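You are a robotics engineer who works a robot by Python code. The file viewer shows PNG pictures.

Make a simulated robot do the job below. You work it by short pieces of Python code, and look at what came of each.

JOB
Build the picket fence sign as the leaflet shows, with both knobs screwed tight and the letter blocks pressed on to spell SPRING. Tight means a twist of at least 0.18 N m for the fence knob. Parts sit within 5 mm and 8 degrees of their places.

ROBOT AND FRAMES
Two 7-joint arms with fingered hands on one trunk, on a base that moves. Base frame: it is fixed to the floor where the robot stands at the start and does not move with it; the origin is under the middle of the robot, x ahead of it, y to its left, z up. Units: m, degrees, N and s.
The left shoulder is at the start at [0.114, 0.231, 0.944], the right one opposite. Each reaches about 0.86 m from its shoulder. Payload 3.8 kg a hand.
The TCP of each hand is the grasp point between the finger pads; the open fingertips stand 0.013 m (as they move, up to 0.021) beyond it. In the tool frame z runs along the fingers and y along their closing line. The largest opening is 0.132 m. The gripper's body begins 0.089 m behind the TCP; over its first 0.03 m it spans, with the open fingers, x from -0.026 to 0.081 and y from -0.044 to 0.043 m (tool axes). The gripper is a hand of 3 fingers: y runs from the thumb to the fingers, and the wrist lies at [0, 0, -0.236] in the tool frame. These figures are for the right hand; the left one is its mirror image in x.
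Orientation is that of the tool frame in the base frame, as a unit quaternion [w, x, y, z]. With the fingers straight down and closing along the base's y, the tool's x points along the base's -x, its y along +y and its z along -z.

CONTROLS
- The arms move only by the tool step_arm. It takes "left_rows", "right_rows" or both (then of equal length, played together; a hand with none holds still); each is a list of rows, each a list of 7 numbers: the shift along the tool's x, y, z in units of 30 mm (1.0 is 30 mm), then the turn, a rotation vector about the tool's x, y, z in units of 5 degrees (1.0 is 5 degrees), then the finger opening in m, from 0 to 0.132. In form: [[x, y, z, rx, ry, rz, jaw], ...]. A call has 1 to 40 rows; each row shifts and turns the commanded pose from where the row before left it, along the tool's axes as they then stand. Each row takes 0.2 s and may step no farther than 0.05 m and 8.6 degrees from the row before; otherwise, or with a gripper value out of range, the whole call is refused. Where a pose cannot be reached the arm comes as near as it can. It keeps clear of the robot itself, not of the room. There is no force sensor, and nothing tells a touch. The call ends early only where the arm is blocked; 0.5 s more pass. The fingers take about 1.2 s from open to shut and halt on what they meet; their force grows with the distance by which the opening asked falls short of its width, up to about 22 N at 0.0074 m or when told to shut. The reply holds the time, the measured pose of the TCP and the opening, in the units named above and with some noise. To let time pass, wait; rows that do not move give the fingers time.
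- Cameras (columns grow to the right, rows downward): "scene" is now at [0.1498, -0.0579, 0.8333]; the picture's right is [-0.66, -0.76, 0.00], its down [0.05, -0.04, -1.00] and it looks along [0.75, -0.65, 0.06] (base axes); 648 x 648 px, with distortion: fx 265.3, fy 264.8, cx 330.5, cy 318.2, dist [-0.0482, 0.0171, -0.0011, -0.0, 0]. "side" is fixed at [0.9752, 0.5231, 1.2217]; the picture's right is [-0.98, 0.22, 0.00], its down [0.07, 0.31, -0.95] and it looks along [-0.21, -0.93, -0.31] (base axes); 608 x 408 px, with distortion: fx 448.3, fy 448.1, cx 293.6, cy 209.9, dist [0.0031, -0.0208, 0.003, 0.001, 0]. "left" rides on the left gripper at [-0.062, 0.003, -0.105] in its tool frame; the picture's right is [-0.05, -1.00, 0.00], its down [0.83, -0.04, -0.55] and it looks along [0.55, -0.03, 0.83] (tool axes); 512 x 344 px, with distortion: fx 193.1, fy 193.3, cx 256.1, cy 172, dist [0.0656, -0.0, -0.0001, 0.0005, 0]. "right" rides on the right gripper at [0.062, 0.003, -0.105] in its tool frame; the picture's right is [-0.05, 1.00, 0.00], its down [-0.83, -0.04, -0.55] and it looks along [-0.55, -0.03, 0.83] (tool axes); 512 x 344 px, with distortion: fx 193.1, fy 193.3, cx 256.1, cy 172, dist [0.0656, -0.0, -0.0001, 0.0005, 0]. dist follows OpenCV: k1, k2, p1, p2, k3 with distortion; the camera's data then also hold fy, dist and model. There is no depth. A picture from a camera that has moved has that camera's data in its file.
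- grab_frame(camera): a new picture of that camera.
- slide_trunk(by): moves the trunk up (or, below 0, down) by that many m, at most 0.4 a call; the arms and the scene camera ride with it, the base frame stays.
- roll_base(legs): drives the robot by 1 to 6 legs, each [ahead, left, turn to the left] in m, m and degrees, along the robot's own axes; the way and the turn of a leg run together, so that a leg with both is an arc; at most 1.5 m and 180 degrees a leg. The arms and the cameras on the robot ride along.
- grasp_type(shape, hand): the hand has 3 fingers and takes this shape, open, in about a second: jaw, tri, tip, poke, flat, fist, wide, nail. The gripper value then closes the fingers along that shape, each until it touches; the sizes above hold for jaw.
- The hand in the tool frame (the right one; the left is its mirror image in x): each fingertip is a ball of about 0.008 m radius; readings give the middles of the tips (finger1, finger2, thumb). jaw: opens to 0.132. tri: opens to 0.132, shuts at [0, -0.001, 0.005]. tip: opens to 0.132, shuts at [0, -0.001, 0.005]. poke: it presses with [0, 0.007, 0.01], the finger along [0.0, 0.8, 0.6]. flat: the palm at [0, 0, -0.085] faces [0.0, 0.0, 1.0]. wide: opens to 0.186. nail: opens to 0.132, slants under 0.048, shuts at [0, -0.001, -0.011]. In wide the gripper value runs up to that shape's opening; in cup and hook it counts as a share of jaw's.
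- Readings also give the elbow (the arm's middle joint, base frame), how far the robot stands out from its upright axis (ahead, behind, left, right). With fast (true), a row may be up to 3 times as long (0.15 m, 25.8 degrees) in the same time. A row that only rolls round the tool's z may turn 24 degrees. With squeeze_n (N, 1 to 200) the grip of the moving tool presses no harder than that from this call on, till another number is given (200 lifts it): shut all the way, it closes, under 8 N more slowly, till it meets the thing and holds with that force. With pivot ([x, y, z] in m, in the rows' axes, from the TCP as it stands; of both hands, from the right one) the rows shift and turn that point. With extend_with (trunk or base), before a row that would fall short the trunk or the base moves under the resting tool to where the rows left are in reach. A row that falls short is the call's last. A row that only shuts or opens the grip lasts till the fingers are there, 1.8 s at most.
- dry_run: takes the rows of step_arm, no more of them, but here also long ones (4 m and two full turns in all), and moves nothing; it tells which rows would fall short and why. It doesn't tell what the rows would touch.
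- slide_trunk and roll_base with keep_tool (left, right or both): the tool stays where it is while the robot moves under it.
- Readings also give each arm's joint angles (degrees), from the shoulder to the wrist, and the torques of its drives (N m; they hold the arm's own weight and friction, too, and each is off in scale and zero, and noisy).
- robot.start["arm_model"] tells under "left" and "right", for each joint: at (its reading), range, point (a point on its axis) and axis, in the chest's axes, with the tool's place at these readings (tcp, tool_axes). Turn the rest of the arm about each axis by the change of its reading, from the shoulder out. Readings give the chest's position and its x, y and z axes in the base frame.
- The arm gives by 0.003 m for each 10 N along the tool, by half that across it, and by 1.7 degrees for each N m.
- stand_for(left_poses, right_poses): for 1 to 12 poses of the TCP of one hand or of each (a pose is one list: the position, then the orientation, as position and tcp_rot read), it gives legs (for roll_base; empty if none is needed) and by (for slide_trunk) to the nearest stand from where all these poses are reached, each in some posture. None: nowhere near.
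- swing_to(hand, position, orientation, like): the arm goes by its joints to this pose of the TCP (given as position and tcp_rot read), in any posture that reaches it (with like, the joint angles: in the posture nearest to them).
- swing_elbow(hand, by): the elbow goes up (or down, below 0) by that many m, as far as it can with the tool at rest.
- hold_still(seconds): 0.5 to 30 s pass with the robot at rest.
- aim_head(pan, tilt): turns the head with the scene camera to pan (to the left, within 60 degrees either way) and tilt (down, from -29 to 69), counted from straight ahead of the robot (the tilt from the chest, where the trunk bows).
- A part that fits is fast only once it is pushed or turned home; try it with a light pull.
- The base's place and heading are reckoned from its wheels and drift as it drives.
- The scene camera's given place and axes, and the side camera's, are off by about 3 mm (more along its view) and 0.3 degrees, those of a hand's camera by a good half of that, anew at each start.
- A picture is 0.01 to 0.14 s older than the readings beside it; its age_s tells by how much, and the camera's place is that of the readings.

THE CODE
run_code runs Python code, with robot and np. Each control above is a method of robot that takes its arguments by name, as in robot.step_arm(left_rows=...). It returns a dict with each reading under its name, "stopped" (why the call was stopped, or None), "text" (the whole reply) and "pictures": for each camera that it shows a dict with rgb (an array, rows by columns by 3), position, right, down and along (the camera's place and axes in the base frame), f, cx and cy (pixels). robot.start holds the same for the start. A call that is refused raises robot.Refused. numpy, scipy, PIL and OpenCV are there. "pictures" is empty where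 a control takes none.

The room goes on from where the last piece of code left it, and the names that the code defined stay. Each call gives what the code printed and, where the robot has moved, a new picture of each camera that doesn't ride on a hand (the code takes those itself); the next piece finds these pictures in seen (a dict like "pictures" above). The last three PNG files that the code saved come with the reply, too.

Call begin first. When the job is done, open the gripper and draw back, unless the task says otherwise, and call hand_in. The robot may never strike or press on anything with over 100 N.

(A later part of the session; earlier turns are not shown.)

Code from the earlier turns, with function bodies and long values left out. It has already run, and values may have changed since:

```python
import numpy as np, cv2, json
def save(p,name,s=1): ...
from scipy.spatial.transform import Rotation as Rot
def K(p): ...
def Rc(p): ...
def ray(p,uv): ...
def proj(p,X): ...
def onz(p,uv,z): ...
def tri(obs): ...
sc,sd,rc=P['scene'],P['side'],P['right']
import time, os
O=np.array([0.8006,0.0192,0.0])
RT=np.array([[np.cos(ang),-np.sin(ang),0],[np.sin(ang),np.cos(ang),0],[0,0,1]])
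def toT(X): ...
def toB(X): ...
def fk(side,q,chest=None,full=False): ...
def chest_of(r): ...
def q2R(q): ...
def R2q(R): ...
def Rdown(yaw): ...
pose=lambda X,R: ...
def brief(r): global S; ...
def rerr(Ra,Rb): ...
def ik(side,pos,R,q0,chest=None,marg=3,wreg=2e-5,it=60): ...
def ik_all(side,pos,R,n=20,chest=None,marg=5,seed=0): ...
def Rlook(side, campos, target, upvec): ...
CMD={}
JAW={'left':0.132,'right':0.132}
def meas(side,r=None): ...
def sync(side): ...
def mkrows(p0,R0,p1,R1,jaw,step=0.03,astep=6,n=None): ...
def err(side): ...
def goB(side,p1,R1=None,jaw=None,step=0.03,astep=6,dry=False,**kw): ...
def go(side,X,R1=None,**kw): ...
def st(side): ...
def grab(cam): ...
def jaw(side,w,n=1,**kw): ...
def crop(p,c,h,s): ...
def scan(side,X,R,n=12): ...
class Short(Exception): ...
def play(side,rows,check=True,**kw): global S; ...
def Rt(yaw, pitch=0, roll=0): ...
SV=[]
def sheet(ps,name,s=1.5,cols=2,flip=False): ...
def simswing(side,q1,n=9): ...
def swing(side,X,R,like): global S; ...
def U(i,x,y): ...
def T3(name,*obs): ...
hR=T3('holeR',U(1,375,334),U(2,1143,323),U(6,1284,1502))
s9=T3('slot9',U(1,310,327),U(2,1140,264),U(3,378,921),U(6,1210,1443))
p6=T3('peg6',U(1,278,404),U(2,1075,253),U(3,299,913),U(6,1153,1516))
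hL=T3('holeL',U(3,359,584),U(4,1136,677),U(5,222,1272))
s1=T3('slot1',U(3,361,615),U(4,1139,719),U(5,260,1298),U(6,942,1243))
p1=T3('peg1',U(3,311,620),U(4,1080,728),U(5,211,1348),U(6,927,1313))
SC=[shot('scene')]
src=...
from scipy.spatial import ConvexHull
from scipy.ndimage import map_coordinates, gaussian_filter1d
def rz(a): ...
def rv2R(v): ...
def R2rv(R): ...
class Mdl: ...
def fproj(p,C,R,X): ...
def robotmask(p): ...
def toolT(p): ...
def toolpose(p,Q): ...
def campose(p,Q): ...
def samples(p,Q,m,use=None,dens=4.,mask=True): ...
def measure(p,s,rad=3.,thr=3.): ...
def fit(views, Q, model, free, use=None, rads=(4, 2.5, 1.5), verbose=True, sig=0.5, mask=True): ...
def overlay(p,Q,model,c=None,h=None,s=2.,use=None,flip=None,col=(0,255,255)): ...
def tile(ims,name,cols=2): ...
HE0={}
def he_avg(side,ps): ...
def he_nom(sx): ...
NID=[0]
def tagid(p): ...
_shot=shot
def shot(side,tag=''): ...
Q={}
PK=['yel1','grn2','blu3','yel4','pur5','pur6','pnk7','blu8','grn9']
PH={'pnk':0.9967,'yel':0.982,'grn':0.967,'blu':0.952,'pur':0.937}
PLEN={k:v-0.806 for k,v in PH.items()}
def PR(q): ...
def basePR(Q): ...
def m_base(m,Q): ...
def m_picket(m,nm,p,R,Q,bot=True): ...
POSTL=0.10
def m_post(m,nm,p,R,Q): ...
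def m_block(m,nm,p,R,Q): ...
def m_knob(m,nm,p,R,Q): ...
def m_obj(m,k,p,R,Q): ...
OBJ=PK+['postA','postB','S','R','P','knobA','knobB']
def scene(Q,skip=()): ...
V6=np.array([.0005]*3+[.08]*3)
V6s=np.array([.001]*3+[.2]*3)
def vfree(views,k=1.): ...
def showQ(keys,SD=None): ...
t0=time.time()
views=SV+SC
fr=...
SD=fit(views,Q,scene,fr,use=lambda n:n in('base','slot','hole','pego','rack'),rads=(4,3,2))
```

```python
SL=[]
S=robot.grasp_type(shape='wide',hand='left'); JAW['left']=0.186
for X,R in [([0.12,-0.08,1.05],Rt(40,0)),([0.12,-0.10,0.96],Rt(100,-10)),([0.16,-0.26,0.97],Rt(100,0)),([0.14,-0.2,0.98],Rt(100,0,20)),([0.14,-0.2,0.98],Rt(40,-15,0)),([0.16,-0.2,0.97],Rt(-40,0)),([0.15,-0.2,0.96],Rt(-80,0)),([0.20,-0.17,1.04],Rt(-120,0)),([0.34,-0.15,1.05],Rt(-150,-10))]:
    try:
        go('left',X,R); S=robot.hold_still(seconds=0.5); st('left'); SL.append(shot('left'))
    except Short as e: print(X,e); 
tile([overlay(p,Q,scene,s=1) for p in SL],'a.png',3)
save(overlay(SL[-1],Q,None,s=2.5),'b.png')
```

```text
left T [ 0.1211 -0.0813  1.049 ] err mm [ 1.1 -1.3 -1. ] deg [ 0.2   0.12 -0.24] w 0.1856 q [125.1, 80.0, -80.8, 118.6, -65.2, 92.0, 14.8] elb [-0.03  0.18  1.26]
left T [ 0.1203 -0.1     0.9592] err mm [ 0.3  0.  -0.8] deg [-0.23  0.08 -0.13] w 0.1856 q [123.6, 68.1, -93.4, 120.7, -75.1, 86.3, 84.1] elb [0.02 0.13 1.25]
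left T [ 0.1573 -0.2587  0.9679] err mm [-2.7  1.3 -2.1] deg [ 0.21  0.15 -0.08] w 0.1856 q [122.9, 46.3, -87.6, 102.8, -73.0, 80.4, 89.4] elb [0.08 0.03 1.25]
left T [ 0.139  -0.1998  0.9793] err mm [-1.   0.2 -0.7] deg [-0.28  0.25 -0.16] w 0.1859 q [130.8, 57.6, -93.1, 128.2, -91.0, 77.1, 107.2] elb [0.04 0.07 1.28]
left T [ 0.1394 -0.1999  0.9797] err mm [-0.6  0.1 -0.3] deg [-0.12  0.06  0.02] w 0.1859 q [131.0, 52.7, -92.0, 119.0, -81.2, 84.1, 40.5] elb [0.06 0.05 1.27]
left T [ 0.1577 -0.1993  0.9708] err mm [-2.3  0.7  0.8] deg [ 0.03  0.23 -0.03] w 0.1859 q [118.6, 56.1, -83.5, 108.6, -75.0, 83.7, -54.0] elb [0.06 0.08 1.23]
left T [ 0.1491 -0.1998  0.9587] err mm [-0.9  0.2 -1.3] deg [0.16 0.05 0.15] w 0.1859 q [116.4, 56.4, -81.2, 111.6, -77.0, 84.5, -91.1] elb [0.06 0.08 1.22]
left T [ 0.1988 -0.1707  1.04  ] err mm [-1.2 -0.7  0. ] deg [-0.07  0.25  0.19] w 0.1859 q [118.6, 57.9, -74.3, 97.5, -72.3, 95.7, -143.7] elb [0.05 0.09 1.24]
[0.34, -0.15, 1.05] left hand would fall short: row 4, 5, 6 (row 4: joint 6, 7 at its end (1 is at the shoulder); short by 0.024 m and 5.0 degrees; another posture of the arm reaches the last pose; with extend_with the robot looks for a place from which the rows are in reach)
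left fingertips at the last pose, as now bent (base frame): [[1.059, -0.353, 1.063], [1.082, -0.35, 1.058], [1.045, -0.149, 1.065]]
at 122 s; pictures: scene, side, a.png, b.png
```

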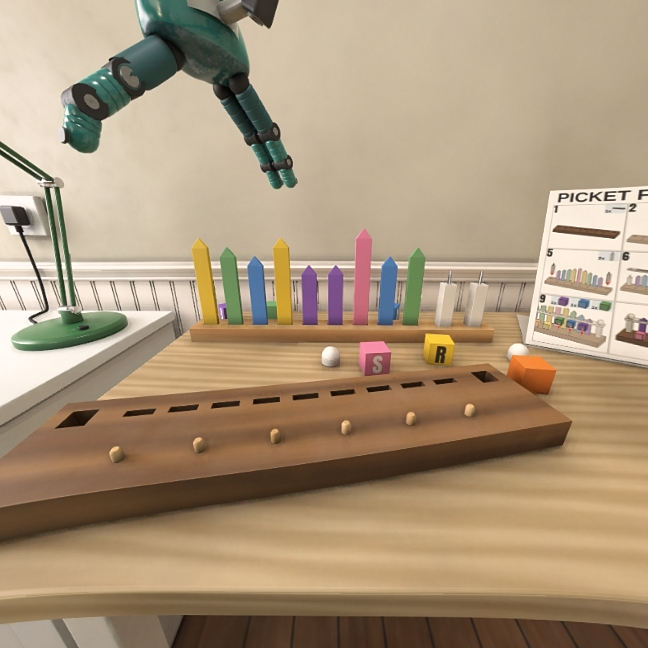

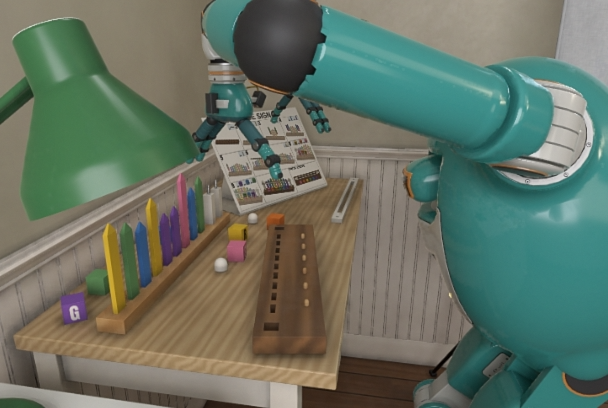

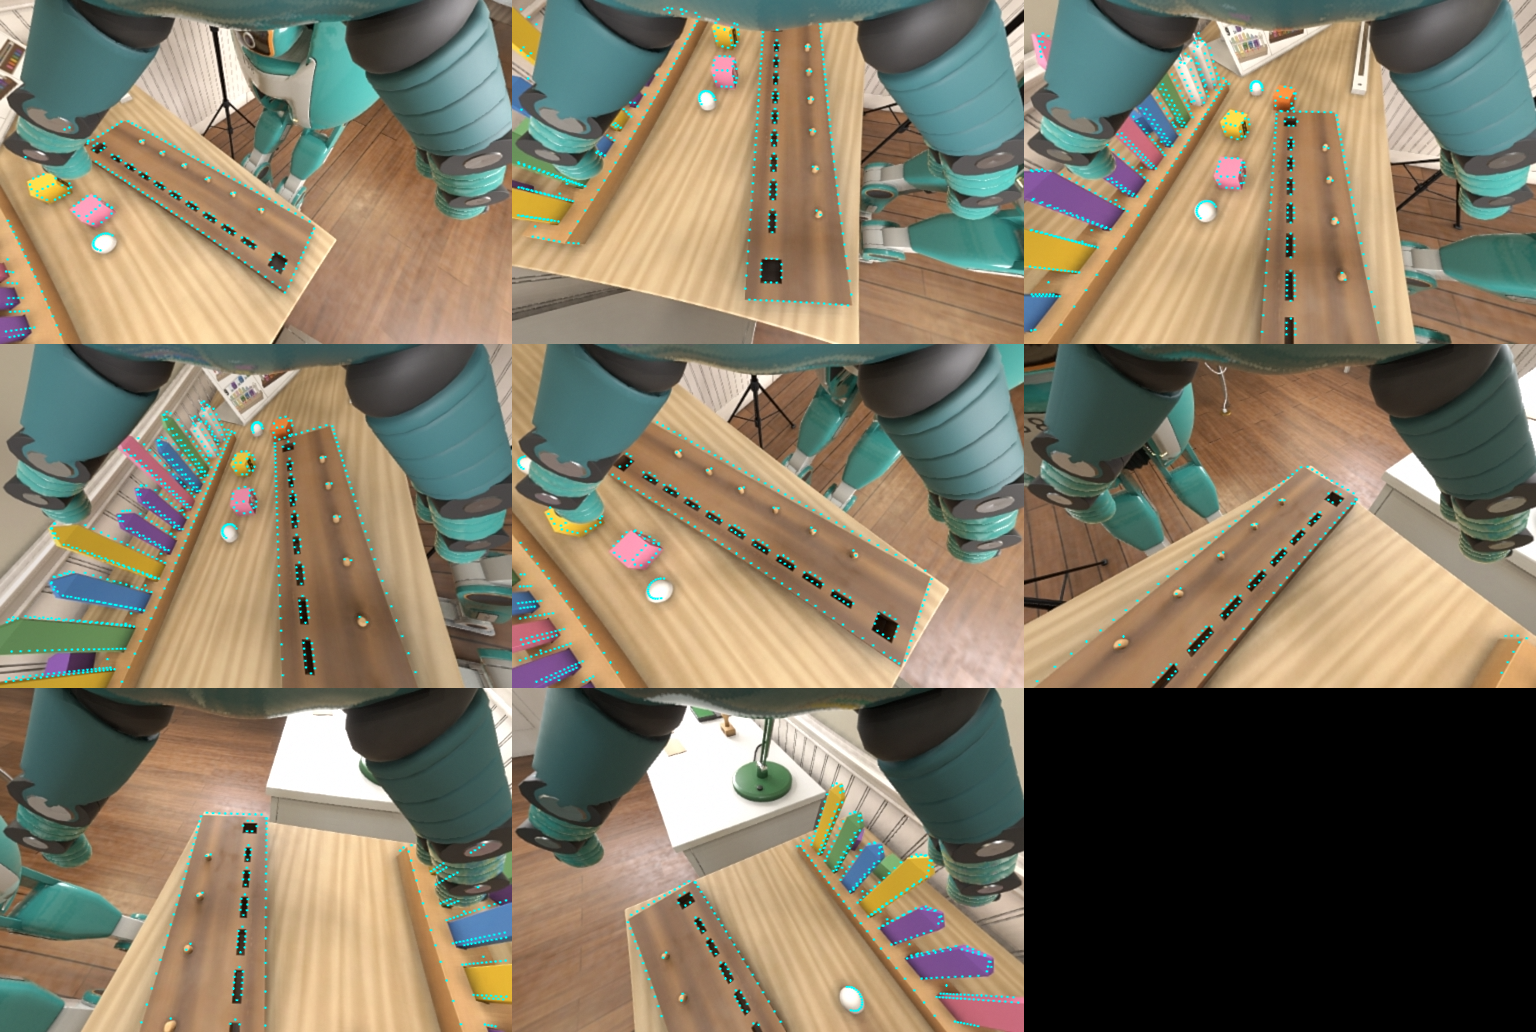

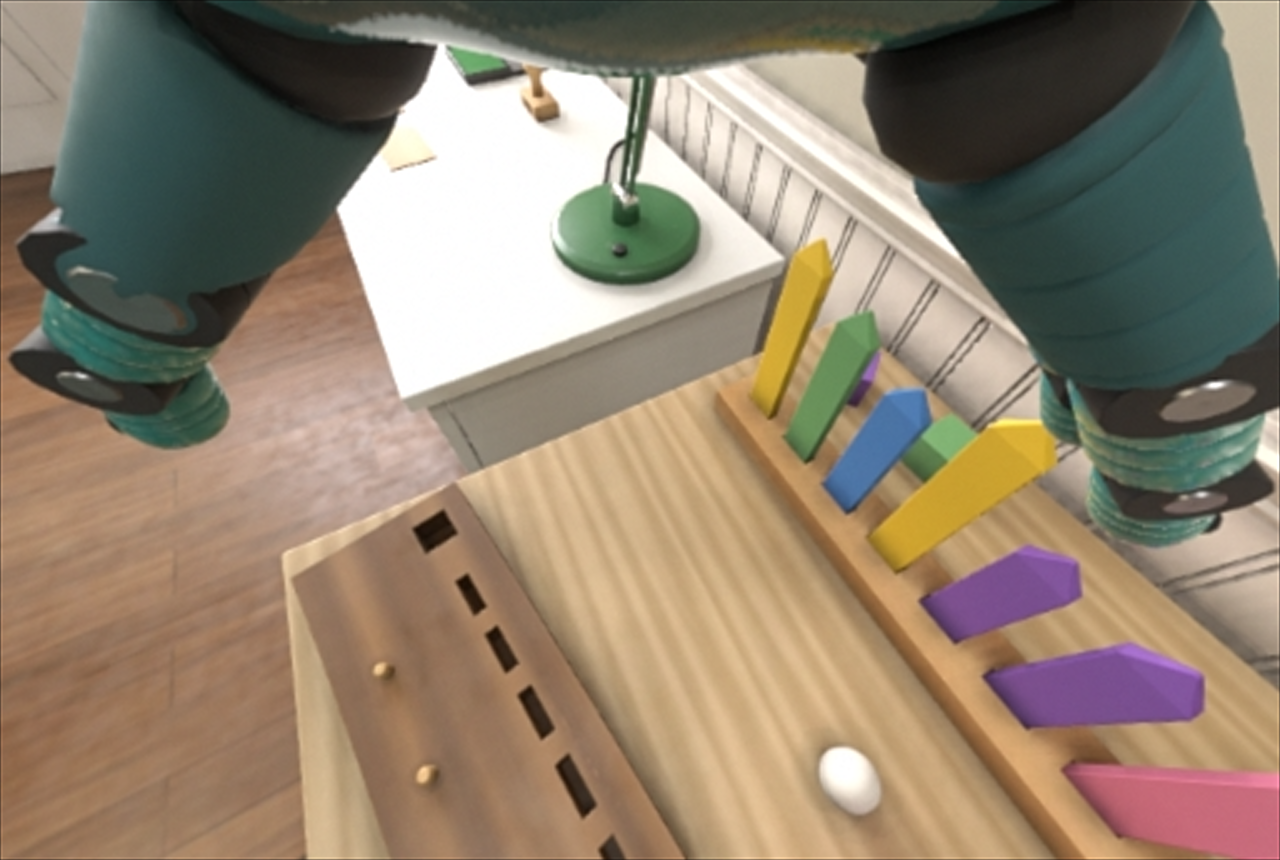

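```python
go('left',[0.08,0.02,1.08],Rt(0,0)); go('left',[0.05,0.03,1.10],Rt(90,0)); st('left')
for X,R in [([0.2,-0.48,1.03],Rt(100,0,20)),([0.22,-0.45,1.03],Rt(150,20,0)),([0.2,-0.42,0.98],Rt(180,20,0)),([0.2,-0.42,0.96],Rt(250,0,0)),([0.33,-0.47,1.04],Rt(160,0,0)),([0.33,-0.52,1.03],Rt(90,-10,0)),([0.25,-0.50,1.0],Rt(20,-15,0))]:
    try:
        go('right',X,R); S=robot.hold_still(seconds=0.5); st('right'); SV.append(shot('right'))
    except Short as e: print(X,e); 
def m_picket(m,nm,p,R,Q,bot=True):
    d=Q['pd']; L=PLEN[nm[:3]]+Q.get('pl',[0])[0]
    lo=np.array([[-d[1],-d[0],-L],[d[1],-d[0],-L],[d[1],d[0],-L],[-d[1],d[0],-L]]); sh=lo.copy(); sh[:,2]=-d[2]
    tp=np.array([[-d[4],-d[3],0],[d[4],-d[3],0],[d[4],d[3],0],[-d[4],d[3],0]])
    lo,sh,tp=[v@R.T+p for v in (lo,sh,tp)]
    m.loop(nm,lo); m.loop(nm+'_sh',sh)
    for i in range(4): m.seg(nm,lo[i],sh[i]); m.seg(nm,sh[i],tp[i])
    m.sol.append((nm,np.vstack([lo,sh,tp])))
Q['pd']=np.array([0.0127,0.004,0.016,0.001,0.001])
for k in OBJ: Q[k][2]+=0.0015
views=SV+SL+SC
fr={'base':[.003,.003,.003,1,.2,.2],'bd':[.003]*3+[0]+[.0005,.001,.001,.002,.001,.002,.002,.001,0],'he_right':[.002]*3+[.2]*3,'he_left':[.002]*3+[.2]*3,'he_scene':[.003]*3+[.3]*3,'rack':[.005,.005,.003,1],'rd':[.003,.005,0],**vfree(views)}
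SD=fit(views,Q,scene,fr,use=lambda n:n in('base','slot','hole','pego','rack'),rads=(3,2))
showQ(['base','bd','he_right','he_left','he_scene','rack','rd'],SD)
fr2={k:[.003,.003,.003,1.5,1.5,1.5] for k in PK+['postA','postB']}; fr2.update({k:[.003,.003,.003,0,0,6] for k in 'SRP'}); fr2.update({k:[.003,.003,.003,0,0,0] for k in ('knobA','knobB')})
fr2.update(pd=[.001,.001,.002,.0005,.0005],qd=[.001,.001,0],cd=[.002,.002],kd=[.002,0])
SD=fit(views,Q,scene,fr2,use=lambda n:n in OBJ,rads=(3,2,1.5))
showQ(fr2.keys(),SD)
tile([overlay(p,Q,scene,s=1.5) for p in SV[-4:]],'a.png',2)
```

```text
left T [0.0505 0.0294 1.0991] err mm [ 0.5 -0.6 -0.9] deg [-0.1   0.06 -0.36] w 0.1859 q [123.0, 103.2, -72.5, 124.7, -58.6, 102.5, 51.5] elb [-0.15  0.24  1.25]
right T [ 0.198  -0.4816  1.032 ] err mm [-2.  -1.6  2. ] deg [-0.17 -0.21  0.  ] w 0.1858 q [104.3, 78.5, -62.5, 122.5, -90.0, 86.0, 60.5] elb [-0.   -0.76  1.22]
right T [ 0.22   -0.4488  1.0303] err mm [-0.   1.2  0.3] deg [-0.06  0.18 -0.21] w 0.1858 q [111.4, 62.2, -68.8, 111.9, -93.9, 100.4, 14.4] elb [ 0.05 -0.69  1.22]
right T [ 0.2002 -0.4214  0.9823] err mm [ 0.2 -1.4  2.3] deg [-0.12  0.13  0.01] w 0.1858 q [104.9, 65.0, -69.1, 121.9, -99.1, 87.9, -8.2] elb [ 0.05 -0.71  1.2 ]
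right T [ 0.2004 -0.419   0.96  ] err mm [0.4 1.  0. ] deg [-0.    0.16  0.03] w 0.1858 q [103.8, 59.1, -69.6, 103.5, -82.9, 92.6, -91.3] elb [ 0.07 -0.69  1.18]
right T [ 0.3314 -0.4685  1.0412] err mm [1.4 1.5 1.2] deg [-0.11 -0.    0.03] w 0.1858 q [115.1, 50.5, -73.9, 61.9, -80.9, 100.3, -31.3] elb [ 0.08 -0.63  1.22]
right T [ 0.33   -0.519   1.0302] err mm [-0.   1.   0.2] deg [ 0.22 -0.2   0.2 ] w 0.1858 q [110.6, 60.3, -73.9, 64.1, -72.8, 93.6, 30.9] elb [ 0.06 -0.68  1.21]
right T [ 0.2509 -0.5002  1.0003] err mm [ 0.9 -0.2  0.3] deg [-0.18 -0.01  0.52] w 0.1858 q [109.8, 76.6, -78.2, 107.5, -84.8, 76.9, 126.9] elb [ 0.01 -0.76  1.23]
fit n [131, 192, 229, 240, 189, 244, 253, 252, 208, 202, 150, 262, 253, 124, 226, 256, 206, 226, 259, 192, 169, 149, 371] mad [0.12, 0.14, 0.16, 0.15, 0.12, 0.1, 0.13, 0.19, 0.14, 0.13, 0.1, 0.18, 0.16, 0.14, 0.07, 0.11, 0.12, 0.1, 0.08, 0.09, 0.14, 0.1, 0.11]
base [ 0.1454 -0.2574  0.8328 10.9164 -0.0038 -0.1413] [0.0001 0.0001 0.0006 0.041  0.0264 0.0556]
bd [ 0.0269 -0.0829  0.2397  0.03    0.04    0.0132  0.0042  0.2129  0.0112 -0.056   0.0597  0.0035  0.01  ] [0.     0.0001 0.0002 0.     0.     0.     0.     0.0002 0.     0.0001 0.0001 0.0001 0.    ]
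he_right [-0.0006  0.0003 -0.0001  0.0871 -0.0887  0.1766] [0.0002 0.0002 0.0006 0.0332 0.0344 0.0452]
he_left [ 0.0009  0.0004 -0.0018  0.0553  0.075   0.0053] [0.0003 0.0002 0.0006 0.0378 0.0422 0.0499]
he_scene [-0.0013  0.0032  0.0023  0.1989  0.2132 -0.0141] [0.001  0.0011 0.001  0.1704 0.1704 0.1678]
rack [ 0.3665 -0.3002  0.8266  0.5104] [0.0002 0.0002 0.0006 0.0459]
rd [0.0207 0.2726 0.023 ] [0.0001 0.0002 0.    ]
fit n [198, 545, 440, 370, 184, 507, 671, 525, 582, 153, 294, 417, 445, 481, 118, 199, 516, 738, 160, 98, 363, 788] mad [0.24, 0.21, 0.28, 0.27, 0.27, 0.23, 0.23, 0.19, 0.22, 0.12, 0.16, 0.41, 0.3, 0.24, 0.18, 0.23, 0.26, 0.24, 0.15, 0.36, 0.24, 0.23]
yel1 [ 0.3689 -0.0586  0.9807  0.1319 -0.0255  0.0946] [0.0003 0.0002 0.0007 0.1057 0.1481 0.368 ]
grn2 [ 0.369  -0.105   0.9657 -0.0484  0.0974  0.5379] [0.0002 0.0001 0.0006 0.0864 0.1391 0.3497]
blu3 [ 0.3692 -0.151   0.9511  0.2185 -0.0058  0.7058] [0.0002 0.0001 0.0006 0.0716 0.135  0.3185]
yel4 [ 0.3695 -0.1971  0.9812  0.2308 -0.0474  1.3881] [0.0001 0.0001 0.0005 0.0435 0.0846 0.271 ]
pur5 [ 0.37   -0.243   0.936   0.169  -0.181   0.4814] [0.0001 0.0001 0.0005 0.0753 0.0941 0.2893]
pur6 [ 0.3705 -0.289   0.9358  0.1915 -0.0331 -0.5097] [0.0001 0.0001 0.0005 0.0653 0.091  0.2764]
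pnk7 [ 0.365  -0.332   0.9994 -1.2975 -1.5027 -1.2633] [0.0001 0.0001 0.0006 0.057  0.0764 0.3447]
blu8 [ 0.3713 -0.381   0.9509  0.189  -0.11   -0.5042] [0.0001 0.0001 0.0005 0.0654 0.0897 0.3189]
grn9 [ 0.3694 -0.4255  0.9645 -0.5464 -1.0582  0.2374] [0.0002 0.0001 0.0006 0.0668 0.1359 0.3646]
postA [ 0.3717 -0.4871  0.9044 -0.1857 -0.3528  1.9049] [0.0001 0.0001 0.0001 0.0799 0.1336 0.2235]
postB [ 0.3693 -0.5411  0.9073 -0.9406 -3.3486 -0.2371] [0.0002 0.0001 0.0002 0.1135 0.1781 0.2714]
S [ 0.2557 -0.345   0.8368  0.      0.      6.9823] [0.     0.     0.0001 0.     0.     0.1762]
R [ 0.2853 -0.4485  0.8369  0.      0.     -8.5705] [0.0001 0.     0.0001 0.     0.     0.1501]
P [ 0.2132 -0.5435  0.8368  0.      0.     -8.8015] [0.     0.     0.0001 0.     0.     0.1901]
knobA [ 0.2711 -0.2818  0.8148  0.      0.      0.    ] [0.0001 0.0001 0.0002 0.     0.     0.    ]
knobB [ 0.2849 -0.5769  0.8148  0.      0.      0.    ] [0.0001 0.0001 0.0002 0.     0.     0.    ]
pd [0.0131 0.0037 0.0168 0.0003 0.0015] [0.     0.     0.0006 0.0004 0.0001]
qd [0.0108 0.0014 0.022 ] [0.     0.0001 0.    ]
cd [0.0179 0.0353] [0.     0.0001]
kd [0.0135 0.013 ] [0.0001 0.    ]
at 152 s; pictures: scene, side, a.png
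```

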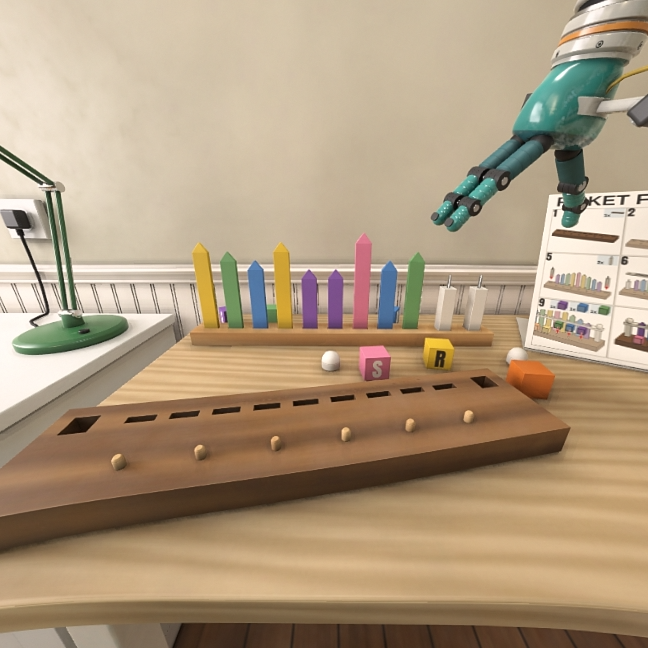

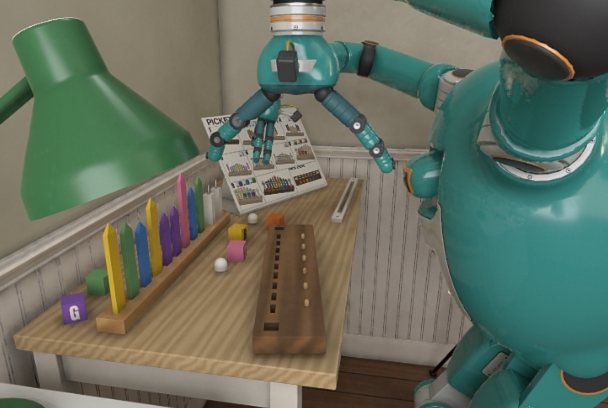

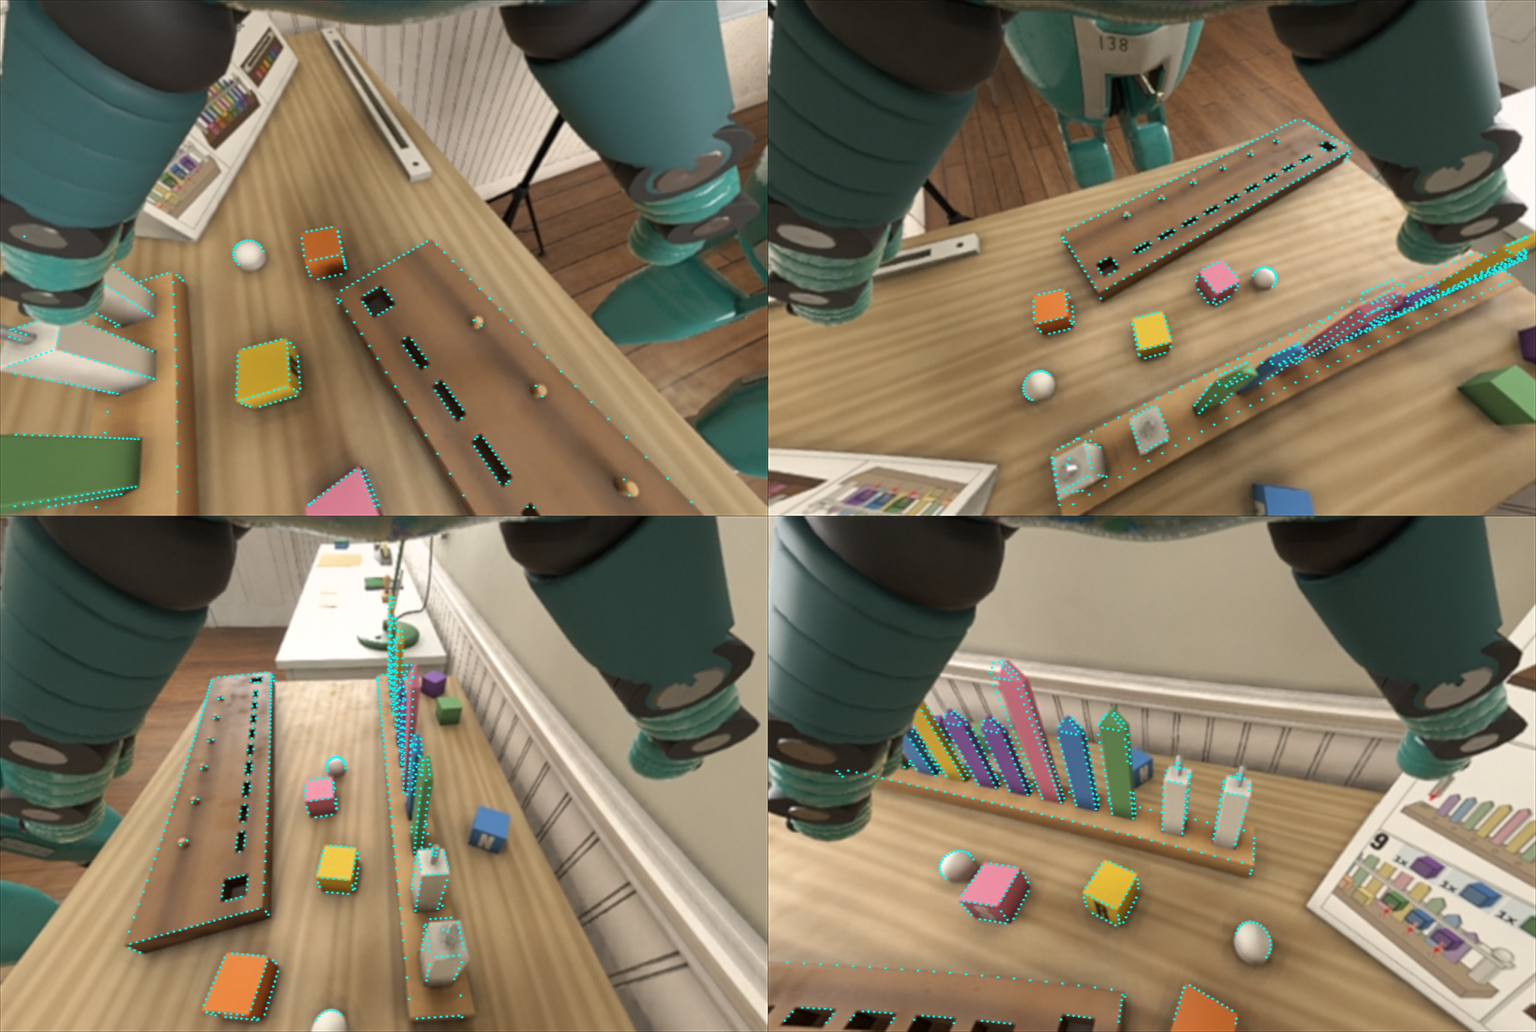

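```python
Q['pnk7']=np.array([0.3708,-0.335,0.996,0.15,0,0.5]); Q['grn9']=np.array([0.3717,-0.427,0.9657,0.15,0,0.5]); Q['postB']=np.array([0.3725,-0.542,0.9044,0,0,0.5]); Q['postA'][3:]=[0,0,0.5]
Q['rack'][0]=0.3706; Q['rd'][0]=0.025; Q['qd'][1]=0.003; Q['pd']=np.array([0.013,0.004,0.0168,0.0005,0.0015]); Q['qd'][0]=0.011; Q['cd']=np.array([0.018,0.036])
Q['N']=np.r_[toT(onz(SV[-2],(511-(490-.2)/1.5,343-(822-516)/1.5),0.8368)),0,0,-12.]
Q['I']=np.r_[toT(onz(SV[-2],(511-(447)/1.5,343-(704-516)/1.5),0.8368)),0,0,0.]
Q['G']=np.r_[toT(onz(SV[-2],(511-(433)/1.5,343-(678-516)/1.5),0.8368)),0,0,0.]
showQ('NIG')
fr3={**fr,**fr2}; fr3['qd']=[.0005,0,0]; fr3['pd']=[.0005,.0005,.002,0,0]; fr3['base']=[.003,.003,.003,1,0,0]; Q['base'][4:]=0
t0=time.time(); SD=fit(views,Q,scene,fr3,use=lambda n:n[-3:]!='_sh',rads=(1.5,1.2)); print(time.time()-t0)
showQ([k for k in fr3 if k[0]!='v'])
qR=[110,55,-72,70,-80,95,40]; qL=[120,55,-85,80,-75,85,70]
for k in PK+['postA','postB']:
    X=Q[k][:3]-[0,0,0.05 if k in PK else 0.02]; s=k
    for side,q0 in (('left',qL),('right',qR)):
        for dz in (0,0.05):
            q,a,b=ik(side,toB(X+[0,0,dz]),Rt(90.5),q0); s+='  %s %s'%(side[0],'q4=%3.0f q6=%3.0f'%(q[3],q[5]) if a<1e-3 else '      -      ')
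    print(s)
```

```text
N [  0.4614  -0.4096   0.8368   0.       0.     -12.    ] 
I [ 0.462  -0.1629  0.8368  0.      0.      0.    ] 
G [ 0.4528 -0.0711  0.8368  0.      0.      0.    ] 
fit n [344, 727, 693, 608, 378, 731, 922, 809, 835, 352, 436, 736, 690, 644, 341, 441, 697, 947, 429, 189, 260, 521, 1114] mad [0.13, 0.16, 0.16, 0.18, 0.15, 0.15, 0.18, 0.17, 0.14, 0.13, 0.14, 0.2, 0.17, 0.15, 0.09, 0.15, 0.15, 0.15, 0.11, 0.09, 0.15, 0.15, 0.15]
9.644176959991455
base [ 0.1453 -0.2574  0.833  10.915   0.      0.    ] 
bd [ 0.0269 -0.0829  0.2396  0.03    0.04    0.0132  0.0042  0.2129  0.0112 -0.0562  0.0598  0.0038  0.01  ] 
he_right [-0.0005  0.0002 -0.0002  0.0565 -0.1022  0.1759] 
he_left [ 0.001   0.0004 -0.002   0.0552  0.066   0.0152] 
he_scene [-0.0017  0.0027  0.0025  0.1705  0.263  -0.0225] 
rack [ 0.3707 -0.3001  0.8267  0.5009] 
rd [0.025  0.2726 0.023 ] 
yel1 [ 0.3689 -0.0588  0.9801  0.0904 -0.0576 -0.1404] 
grn2 [ 0.3691 -0.1049  0.9653  0.0299  0.0239  0.3526] 
blu3 [ 0.3695 -0.1508  0.9504  0.0465 -0.0333  0.1635] 
yel4 [ 0.3697 -0.1968  0.9807  0.1119 -0.0641  1.4484] 
pur5 [ 0.3699 -0.243   0.9355  0.0185 -0.1213  0.9398] 
pur6 [ 0.3705 -0.2889  0.9355  0.1021 -0.1148 -0.0613] 
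pnk7 [ 0.3707 -0.3347  0.9958  0.0023 -0.1386  0.4244] 
blu8 [ 0.3713 -0.3809  0.9504  0.1019 -0.1372  0.0233] 
grn9 [ 0.3719 -0.4267  0.9649 -0.0495 -0.0968 -2.0659] 
postA [ 0.3722 -0.4874  0.9039 -0.1673  0.0674  0.7589] 
postB [ 0.3725 -0.5424  0.9041 -0.0082 -0.7219 -0.409 ] 
S [ 0.2556 -0.345   0.8369  0.      0.      6.9912] 
R [ 0.2852 -0.4485  0.8369  0.      0.     -8.6036] 
P [ 0.2131 -0.5435  0.8369  0.      0.     -8.7243] 
knobA [ 0.271  -0.2818  0.8149  0.      0.      0.    ] 
knobB [ 0.2847 -0.5768  0.8148  0.      0.      0.    ] 
pd [0.013  0.0039 0.0163 0.0005 0.0015] 
qd [0.011 0.003 0.022] 
cd [0.018  0.0354] 
kd [0.0136 0.013 ] 
yel1  l q4= 48 q6= 86  l q4= 46 q6= 91  r       -        r       -      
grn2  l q4= 47 q6= 85  l q4= 45 q6= 89  r       -        r       -      
blu3  l q4= 43 q6= 84  l q4= 42 q6= 88  r       -        r       -      
yel4  l q4= 36 q6= 87  l q4= 33 q6= 92  r       -        r       -      
pur5  l q4= 21 q6= 85  l q4= 21 q6= 89  r       -        r       -      
pur6  l       -        l       -        r       -        r       -      
pnk7  l       -        l       -        r q4= 28 q6= 92  r q4= 21 q6= 97
blu8  l       -        l       -        r q4= 40 q6= 88  r q4= 39 q6= 92
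grn9  l       -        l       -        r q4= 46 q6= 89  r q4= 45 q6= 93
postA  l       -        l       -        r q4= 50 q6= 86  r q4= 50 q6= 90
postB  l       -        l       -        r q4= 50 q6= 86  r q4= 50 q6= 90
at 152 s; pictures: none, as the robot has not moved
```

```python
for uv in [(470,330),(440,270),(407,175),(445,370)]:
    o,d=ray(sd,uv); o=toT(o); d=RT.T@d; print(uv,(o+d*(-0.29-o[1])/d[1]).round(3))
go('right',[0.2,-0.55,1.06],Rt(90))
S=robot.grasp_type(shape='jaw',hand='right'); S=robot.grasp_type(shape='jaw',hand='left'); JAW.update(left=0.132,right=0.132)
r=robot.roll_base(legs=[[0.06,0,0]]); brief(r)
def resync(side):
    p,R=meas(side); X=toT(p); swing(side,X,R,S[side+'_joint angles'])
swing('right',[0.2,-0.45,1.02],Rt(95),S['right_joint angles']); st('right')
swing('left',[0.12,-0.03,1.05],Rt(95),S['left_joint angles']); st('left')
def setframe(du,dv,dz,dyaw,piv):
    # cameras had to be moved by (d, yaw about piv) to match the model: fold that into the table frame
    global O,RT
    Rw=rz(dyaw); piv=np.array(piv); d=np.array([du,dv,dz])
    RTn=RT@Rw.T; O=O+RT@(piv-Rw.T@(piv+d)); RT=RTn
def register(views,use=None,rads=(8,5,3,1.5),model=None,sig=(.01,.01,.002,1.)):
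    model=model or scene; piv=np.array([0.2,-0.3,0])
    class Wm:
        def __call__(s,Q):
            m=model(Q); w=Q['W']; Rw=rz(-w[3]); f=lambda X:(np.array(X)-piv-w[:3])@Rw.T+piv
            m.A=list(f(m.A)); m.B=list(f(m.B)); m.sol=[(n,f(V)) for n,V in m.sol]; return m
    Q['W']=np.zeros(4)
    for p in views: p.pop('T0',None)
    fit(views,Q,Wm(),{'W':list(sig)},use=use,rads=rads[:2]); 
    SD=fit(views,Q,Wm(),{'W':list(sig),**vfree(views)},use=use,rads=rads[2:]); print('W',Q['W'],SD['W'])
    setframe(*Q['W'],piv)
    for p in views: p.pop('T0',None)
V=[shot('right'),shot('left'),shot('scene')]
register(V,use=lambda n:n[-3:]!='_sh')
tile([overlay(V[0],Q,scene,s=1.5),overlay(V[1],Q,scene,s=1.5)],'a.png')
```

```text
(470, 330) [-0.241 -0.29   0.715]
(440, 270) [-0.171 -0.29   0.84 ]
(407, 175) [-0.096 -0.29   1.025]
(445, 370) [-0.203 -0.29   0.615]
t 157.4 stopped None
  left T [0.1124 0.0305 1.0988] w 0.1318 q [122.5, 103.2, -71.7, 124.7, -58.5, 102.7, 51.6] elb [-0.0865  0.2362  1.255 ]
  right T [ 0.2613 -0.549   1.0586] w 0.1317 q [113.0, 79.0, -71.1, 100.8, -71.8, 99.7, 50.4] elb [ 0.0557 -0.7568  1.237 ]
  base [0.4856, -0.1625, -21.8] [-0.2203 -0.2893  0.    ] chest [-0.1993 -0.2905  1.1307] trunk [-0.428, 0.054] out [0.566, 0.28, 0.602, 0.54]
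right T [ 0.1995 -0.4499  1.0204] err mm [-0.5  0.1  0.4] deg [-0.02 -0.26  0.08] w 0.1317 q [120.2, 72.1, -81.2, 116.8, -69.9, 87.8, 66.2] elb [ 0.08 -0.72  1.26]
left T [ 0.12   -0.0314  1.0503] err mm [-0.  -1.4  0.3] deg [ 0.22  0.14 -0.08] w 0.1318 q [119.4, 93.7, -73.2, 130.3, -62.6, 94.0, 68.5] elb [-0.03  0.22  1.25]
fit n [728, 636, 1279] mad [0.3, 0.25, 0.26]
fit n [719, 606, 1271] mad [0.18, 0.2, 0.17]
W [ 0.0003 -0.0001  0.0001 -0.0114] [0.0004 0.0003 0.0003 0.05  ]
at 160 s; pictures: scene, side, a.png
```

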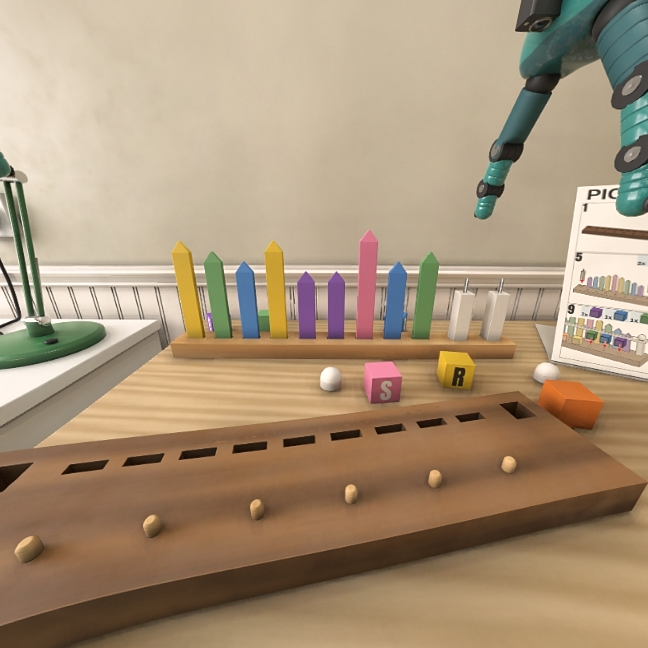

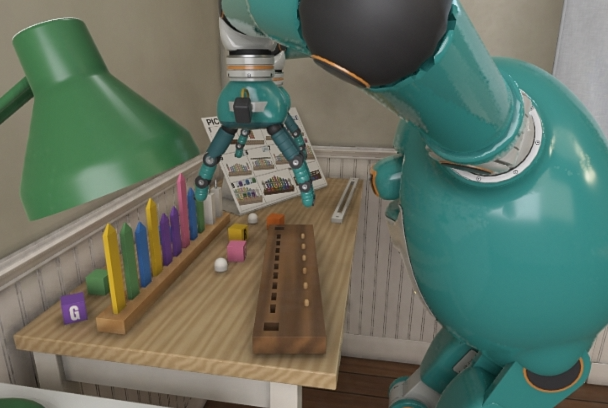

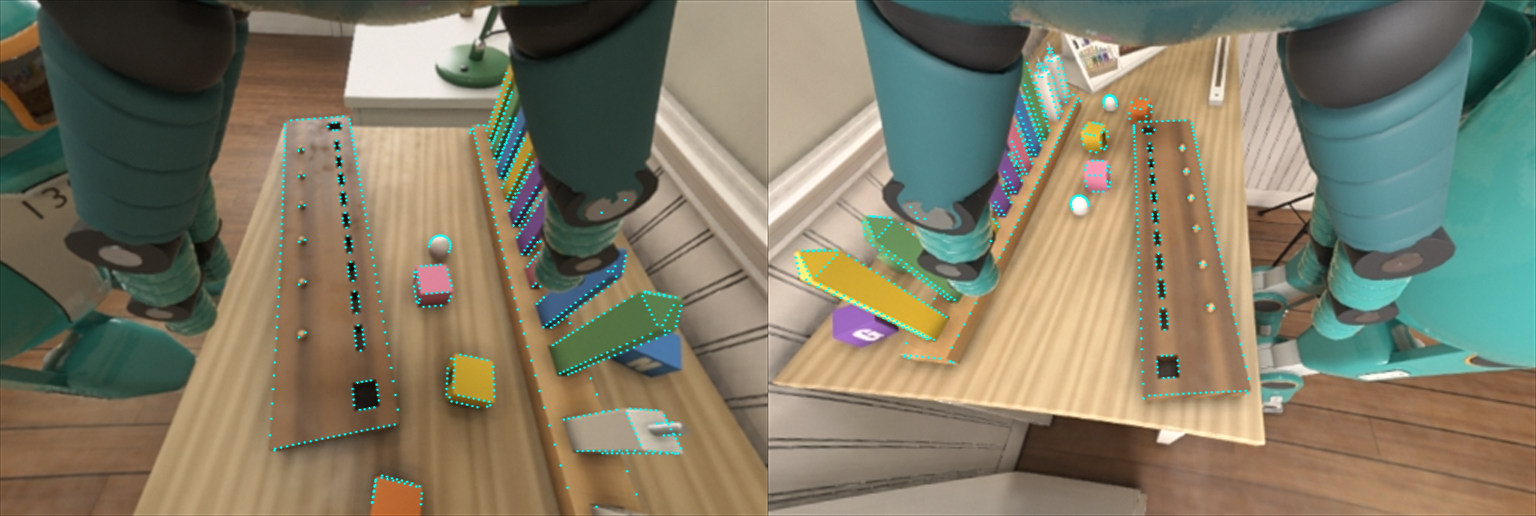

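```python
NOSH=lambda n:n[-3:]!='_sh'
def locate(side,model=None,rads=(2.5,1.5),use=NOSH,k=2.):
    p=shot(side); SD=fit([p],Q,model or scene,vfree([p],k),use=use,rads=rads,verbose=False)
    pos,R=toolpose(p,Q); return pos,R,p
def rel(side,d,drot=None,**kw):
    p,R=CMD[side]
    if drot is not None: R=RT@rv2R(drot)@RT.T@R
    return goB(side,p+RT@np.array(d,float),R,**kw)
def wait(t=0.5):
    global S; S=robot.hold_still(seconds=t)
def look(X):
    global S
    c=toT(S['chest position']); h=np.radians(S['robot x, y, heading'][2])-np.arctan2(RT[1,0],RT[0,0]); piv=np.array([c[0]+0.085*np.cos(h),c[1]+0.085*np.sin(h),c[2]-0.10])
    d=np.array(X)-piv; pan=np.degrees(np.arctan2(d[1],d[0])-h); tilt=np.degrees(np.arctan2(-d[2],np.hypot(d[0],d[1])))
    S=robot.aim_head(pan=float(np.clip(pan,-45,45)),tilt=float(np.clip(tilt,0,60)))
k='pnk7'; G=Q[k][:3]-[0,0,0.05]
go('right',[G[0],G[1],1.03],Rt(90.5),jaw=0.04); st('right')
go('right',G,step=0.015); wait(); st('right')
pos,R,p=locate('right'); print((pos-G)*1000,R2rv(R@(RT.T@Rt(90.5)).T))
ps=shot('scene')
tile([overlay(p,Q,scene,(256,170),(130,130),3),overlay(ps,Q,None,G,(65,65),6)],'a.png')
```

```text
right T [ 0.3707 -0.3339  1.0292] err mm [-0.1  0.8 -0.8] deg [-0.16  0.38  0.21] w 0.0413 q [123.3, 36.6, -84.2, 58.8, -72.2, 94.2, 48.9] elb [ 0.16 -0.54  1.24]
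right T [ 0.3711 -0.3357  0.9465] err mm [ 0.4 -1.   0.7] deg [0.03 0.25 0.21] w 0.0397 q [117.5, 36.8, -88.4, 64.4, -74.4, 85.0, 51.4] elb [ 0.17 -0.55  1.2 ]
[-0.5758 -0.307   1.677 ] [-0.0207  0.076   0.1823]
at 164 s; pictures: scene, side, a.png
```

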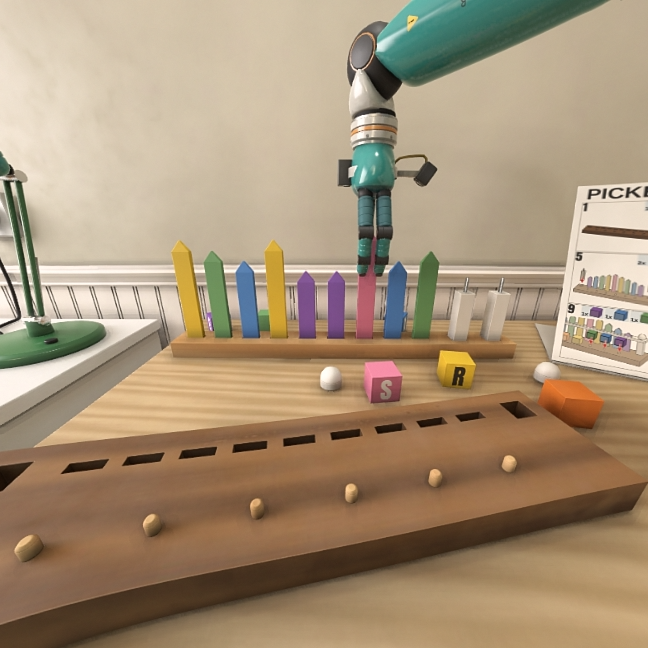

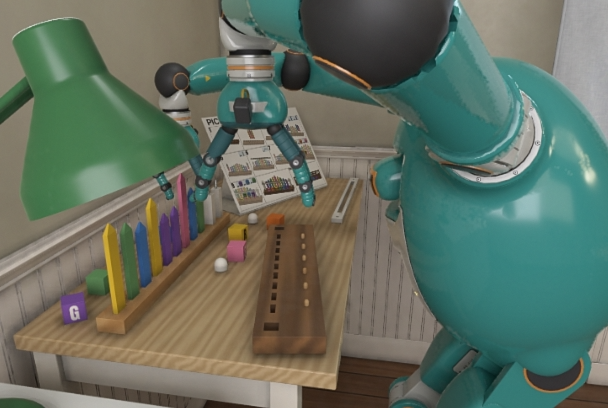

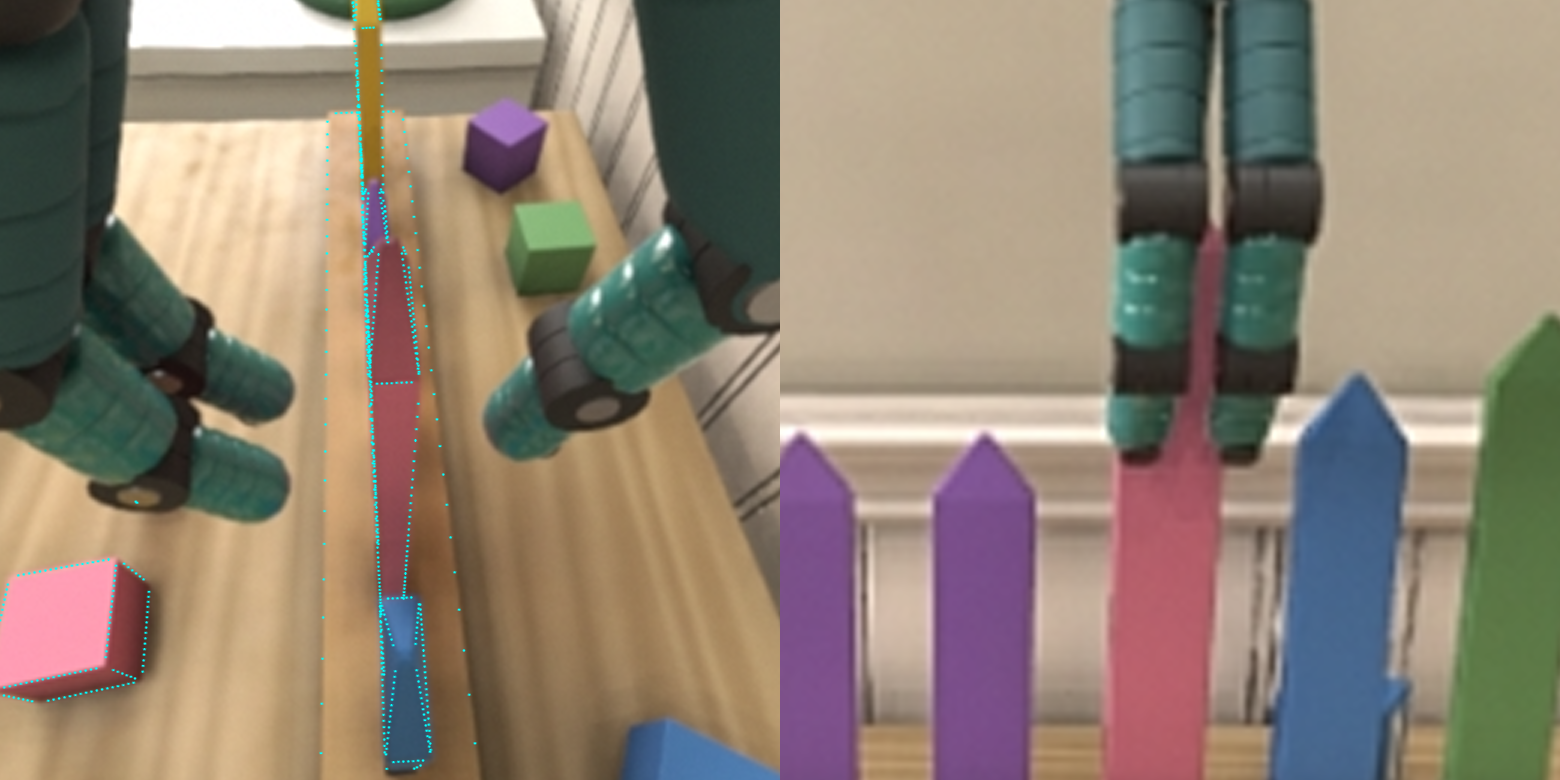

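```python
jaw('right',0.0); wait(); st('right'); print(S['right_fingertips'],S['right_joint torques'])
p0=shot('right'); ps0=shot('scene')
rel('right',[0,0,0.045],step=0.008); wait(); st('right'); print(S['right_fingertips'],S['right_joint torques'])
p=shot('right'); ps=shot('scene')
tile([overlay(p0,Q,scene,(256,170),(60,120),3),overlay(ps0,Q,scene,G-[0,0,0.03],(40,80),4.5),overlay(p,Q,None,(256,170),(60,120),3),overlay(ps,Q,None,G-[0,0,0.03],(40,80),4.5)],'a.png',4)
```

```text
right T [ 0.3711 -0.3357  0.9465] err mm [ 0.4 -1.   0.7] deg [0.03 0.25 0.21] w 0.0041 q [117.5, 36.8, -88.4, 64.3, -74.3, 85.0, 51.4] elb [ 0.17 -0.55  1.2 ]
[[0.0126, 0.0107, 0.0051], [-0.0118, 0.0112, 0.0049], [-0.0009, -0.0084, 0.0036]] [24.0, 4.84, 7.47, -1.97, -0.04, -0.04, 0.02]
right T [ 0.3708 -0.3353  0.9917] err mm [ 0.1 -0.6  0.9] deg [0.03 0.25 0.21] w 0.0041 q [121.1, 37.0, -86.8, 62.0, -72.6, 89.4, 50.2] elb [ 0.16 -0.55  1.22]
[[0.0126, 0.0107, 0.0051], [-0.0118, 0.0112, 0.0049], [-0.0009, -0.0084, 0.0036]] [23.43, 4.6, 7.17, -1.96, 0.02, 0.01, 0.03]
at 168 s; pictures: scene, side, a.png
```

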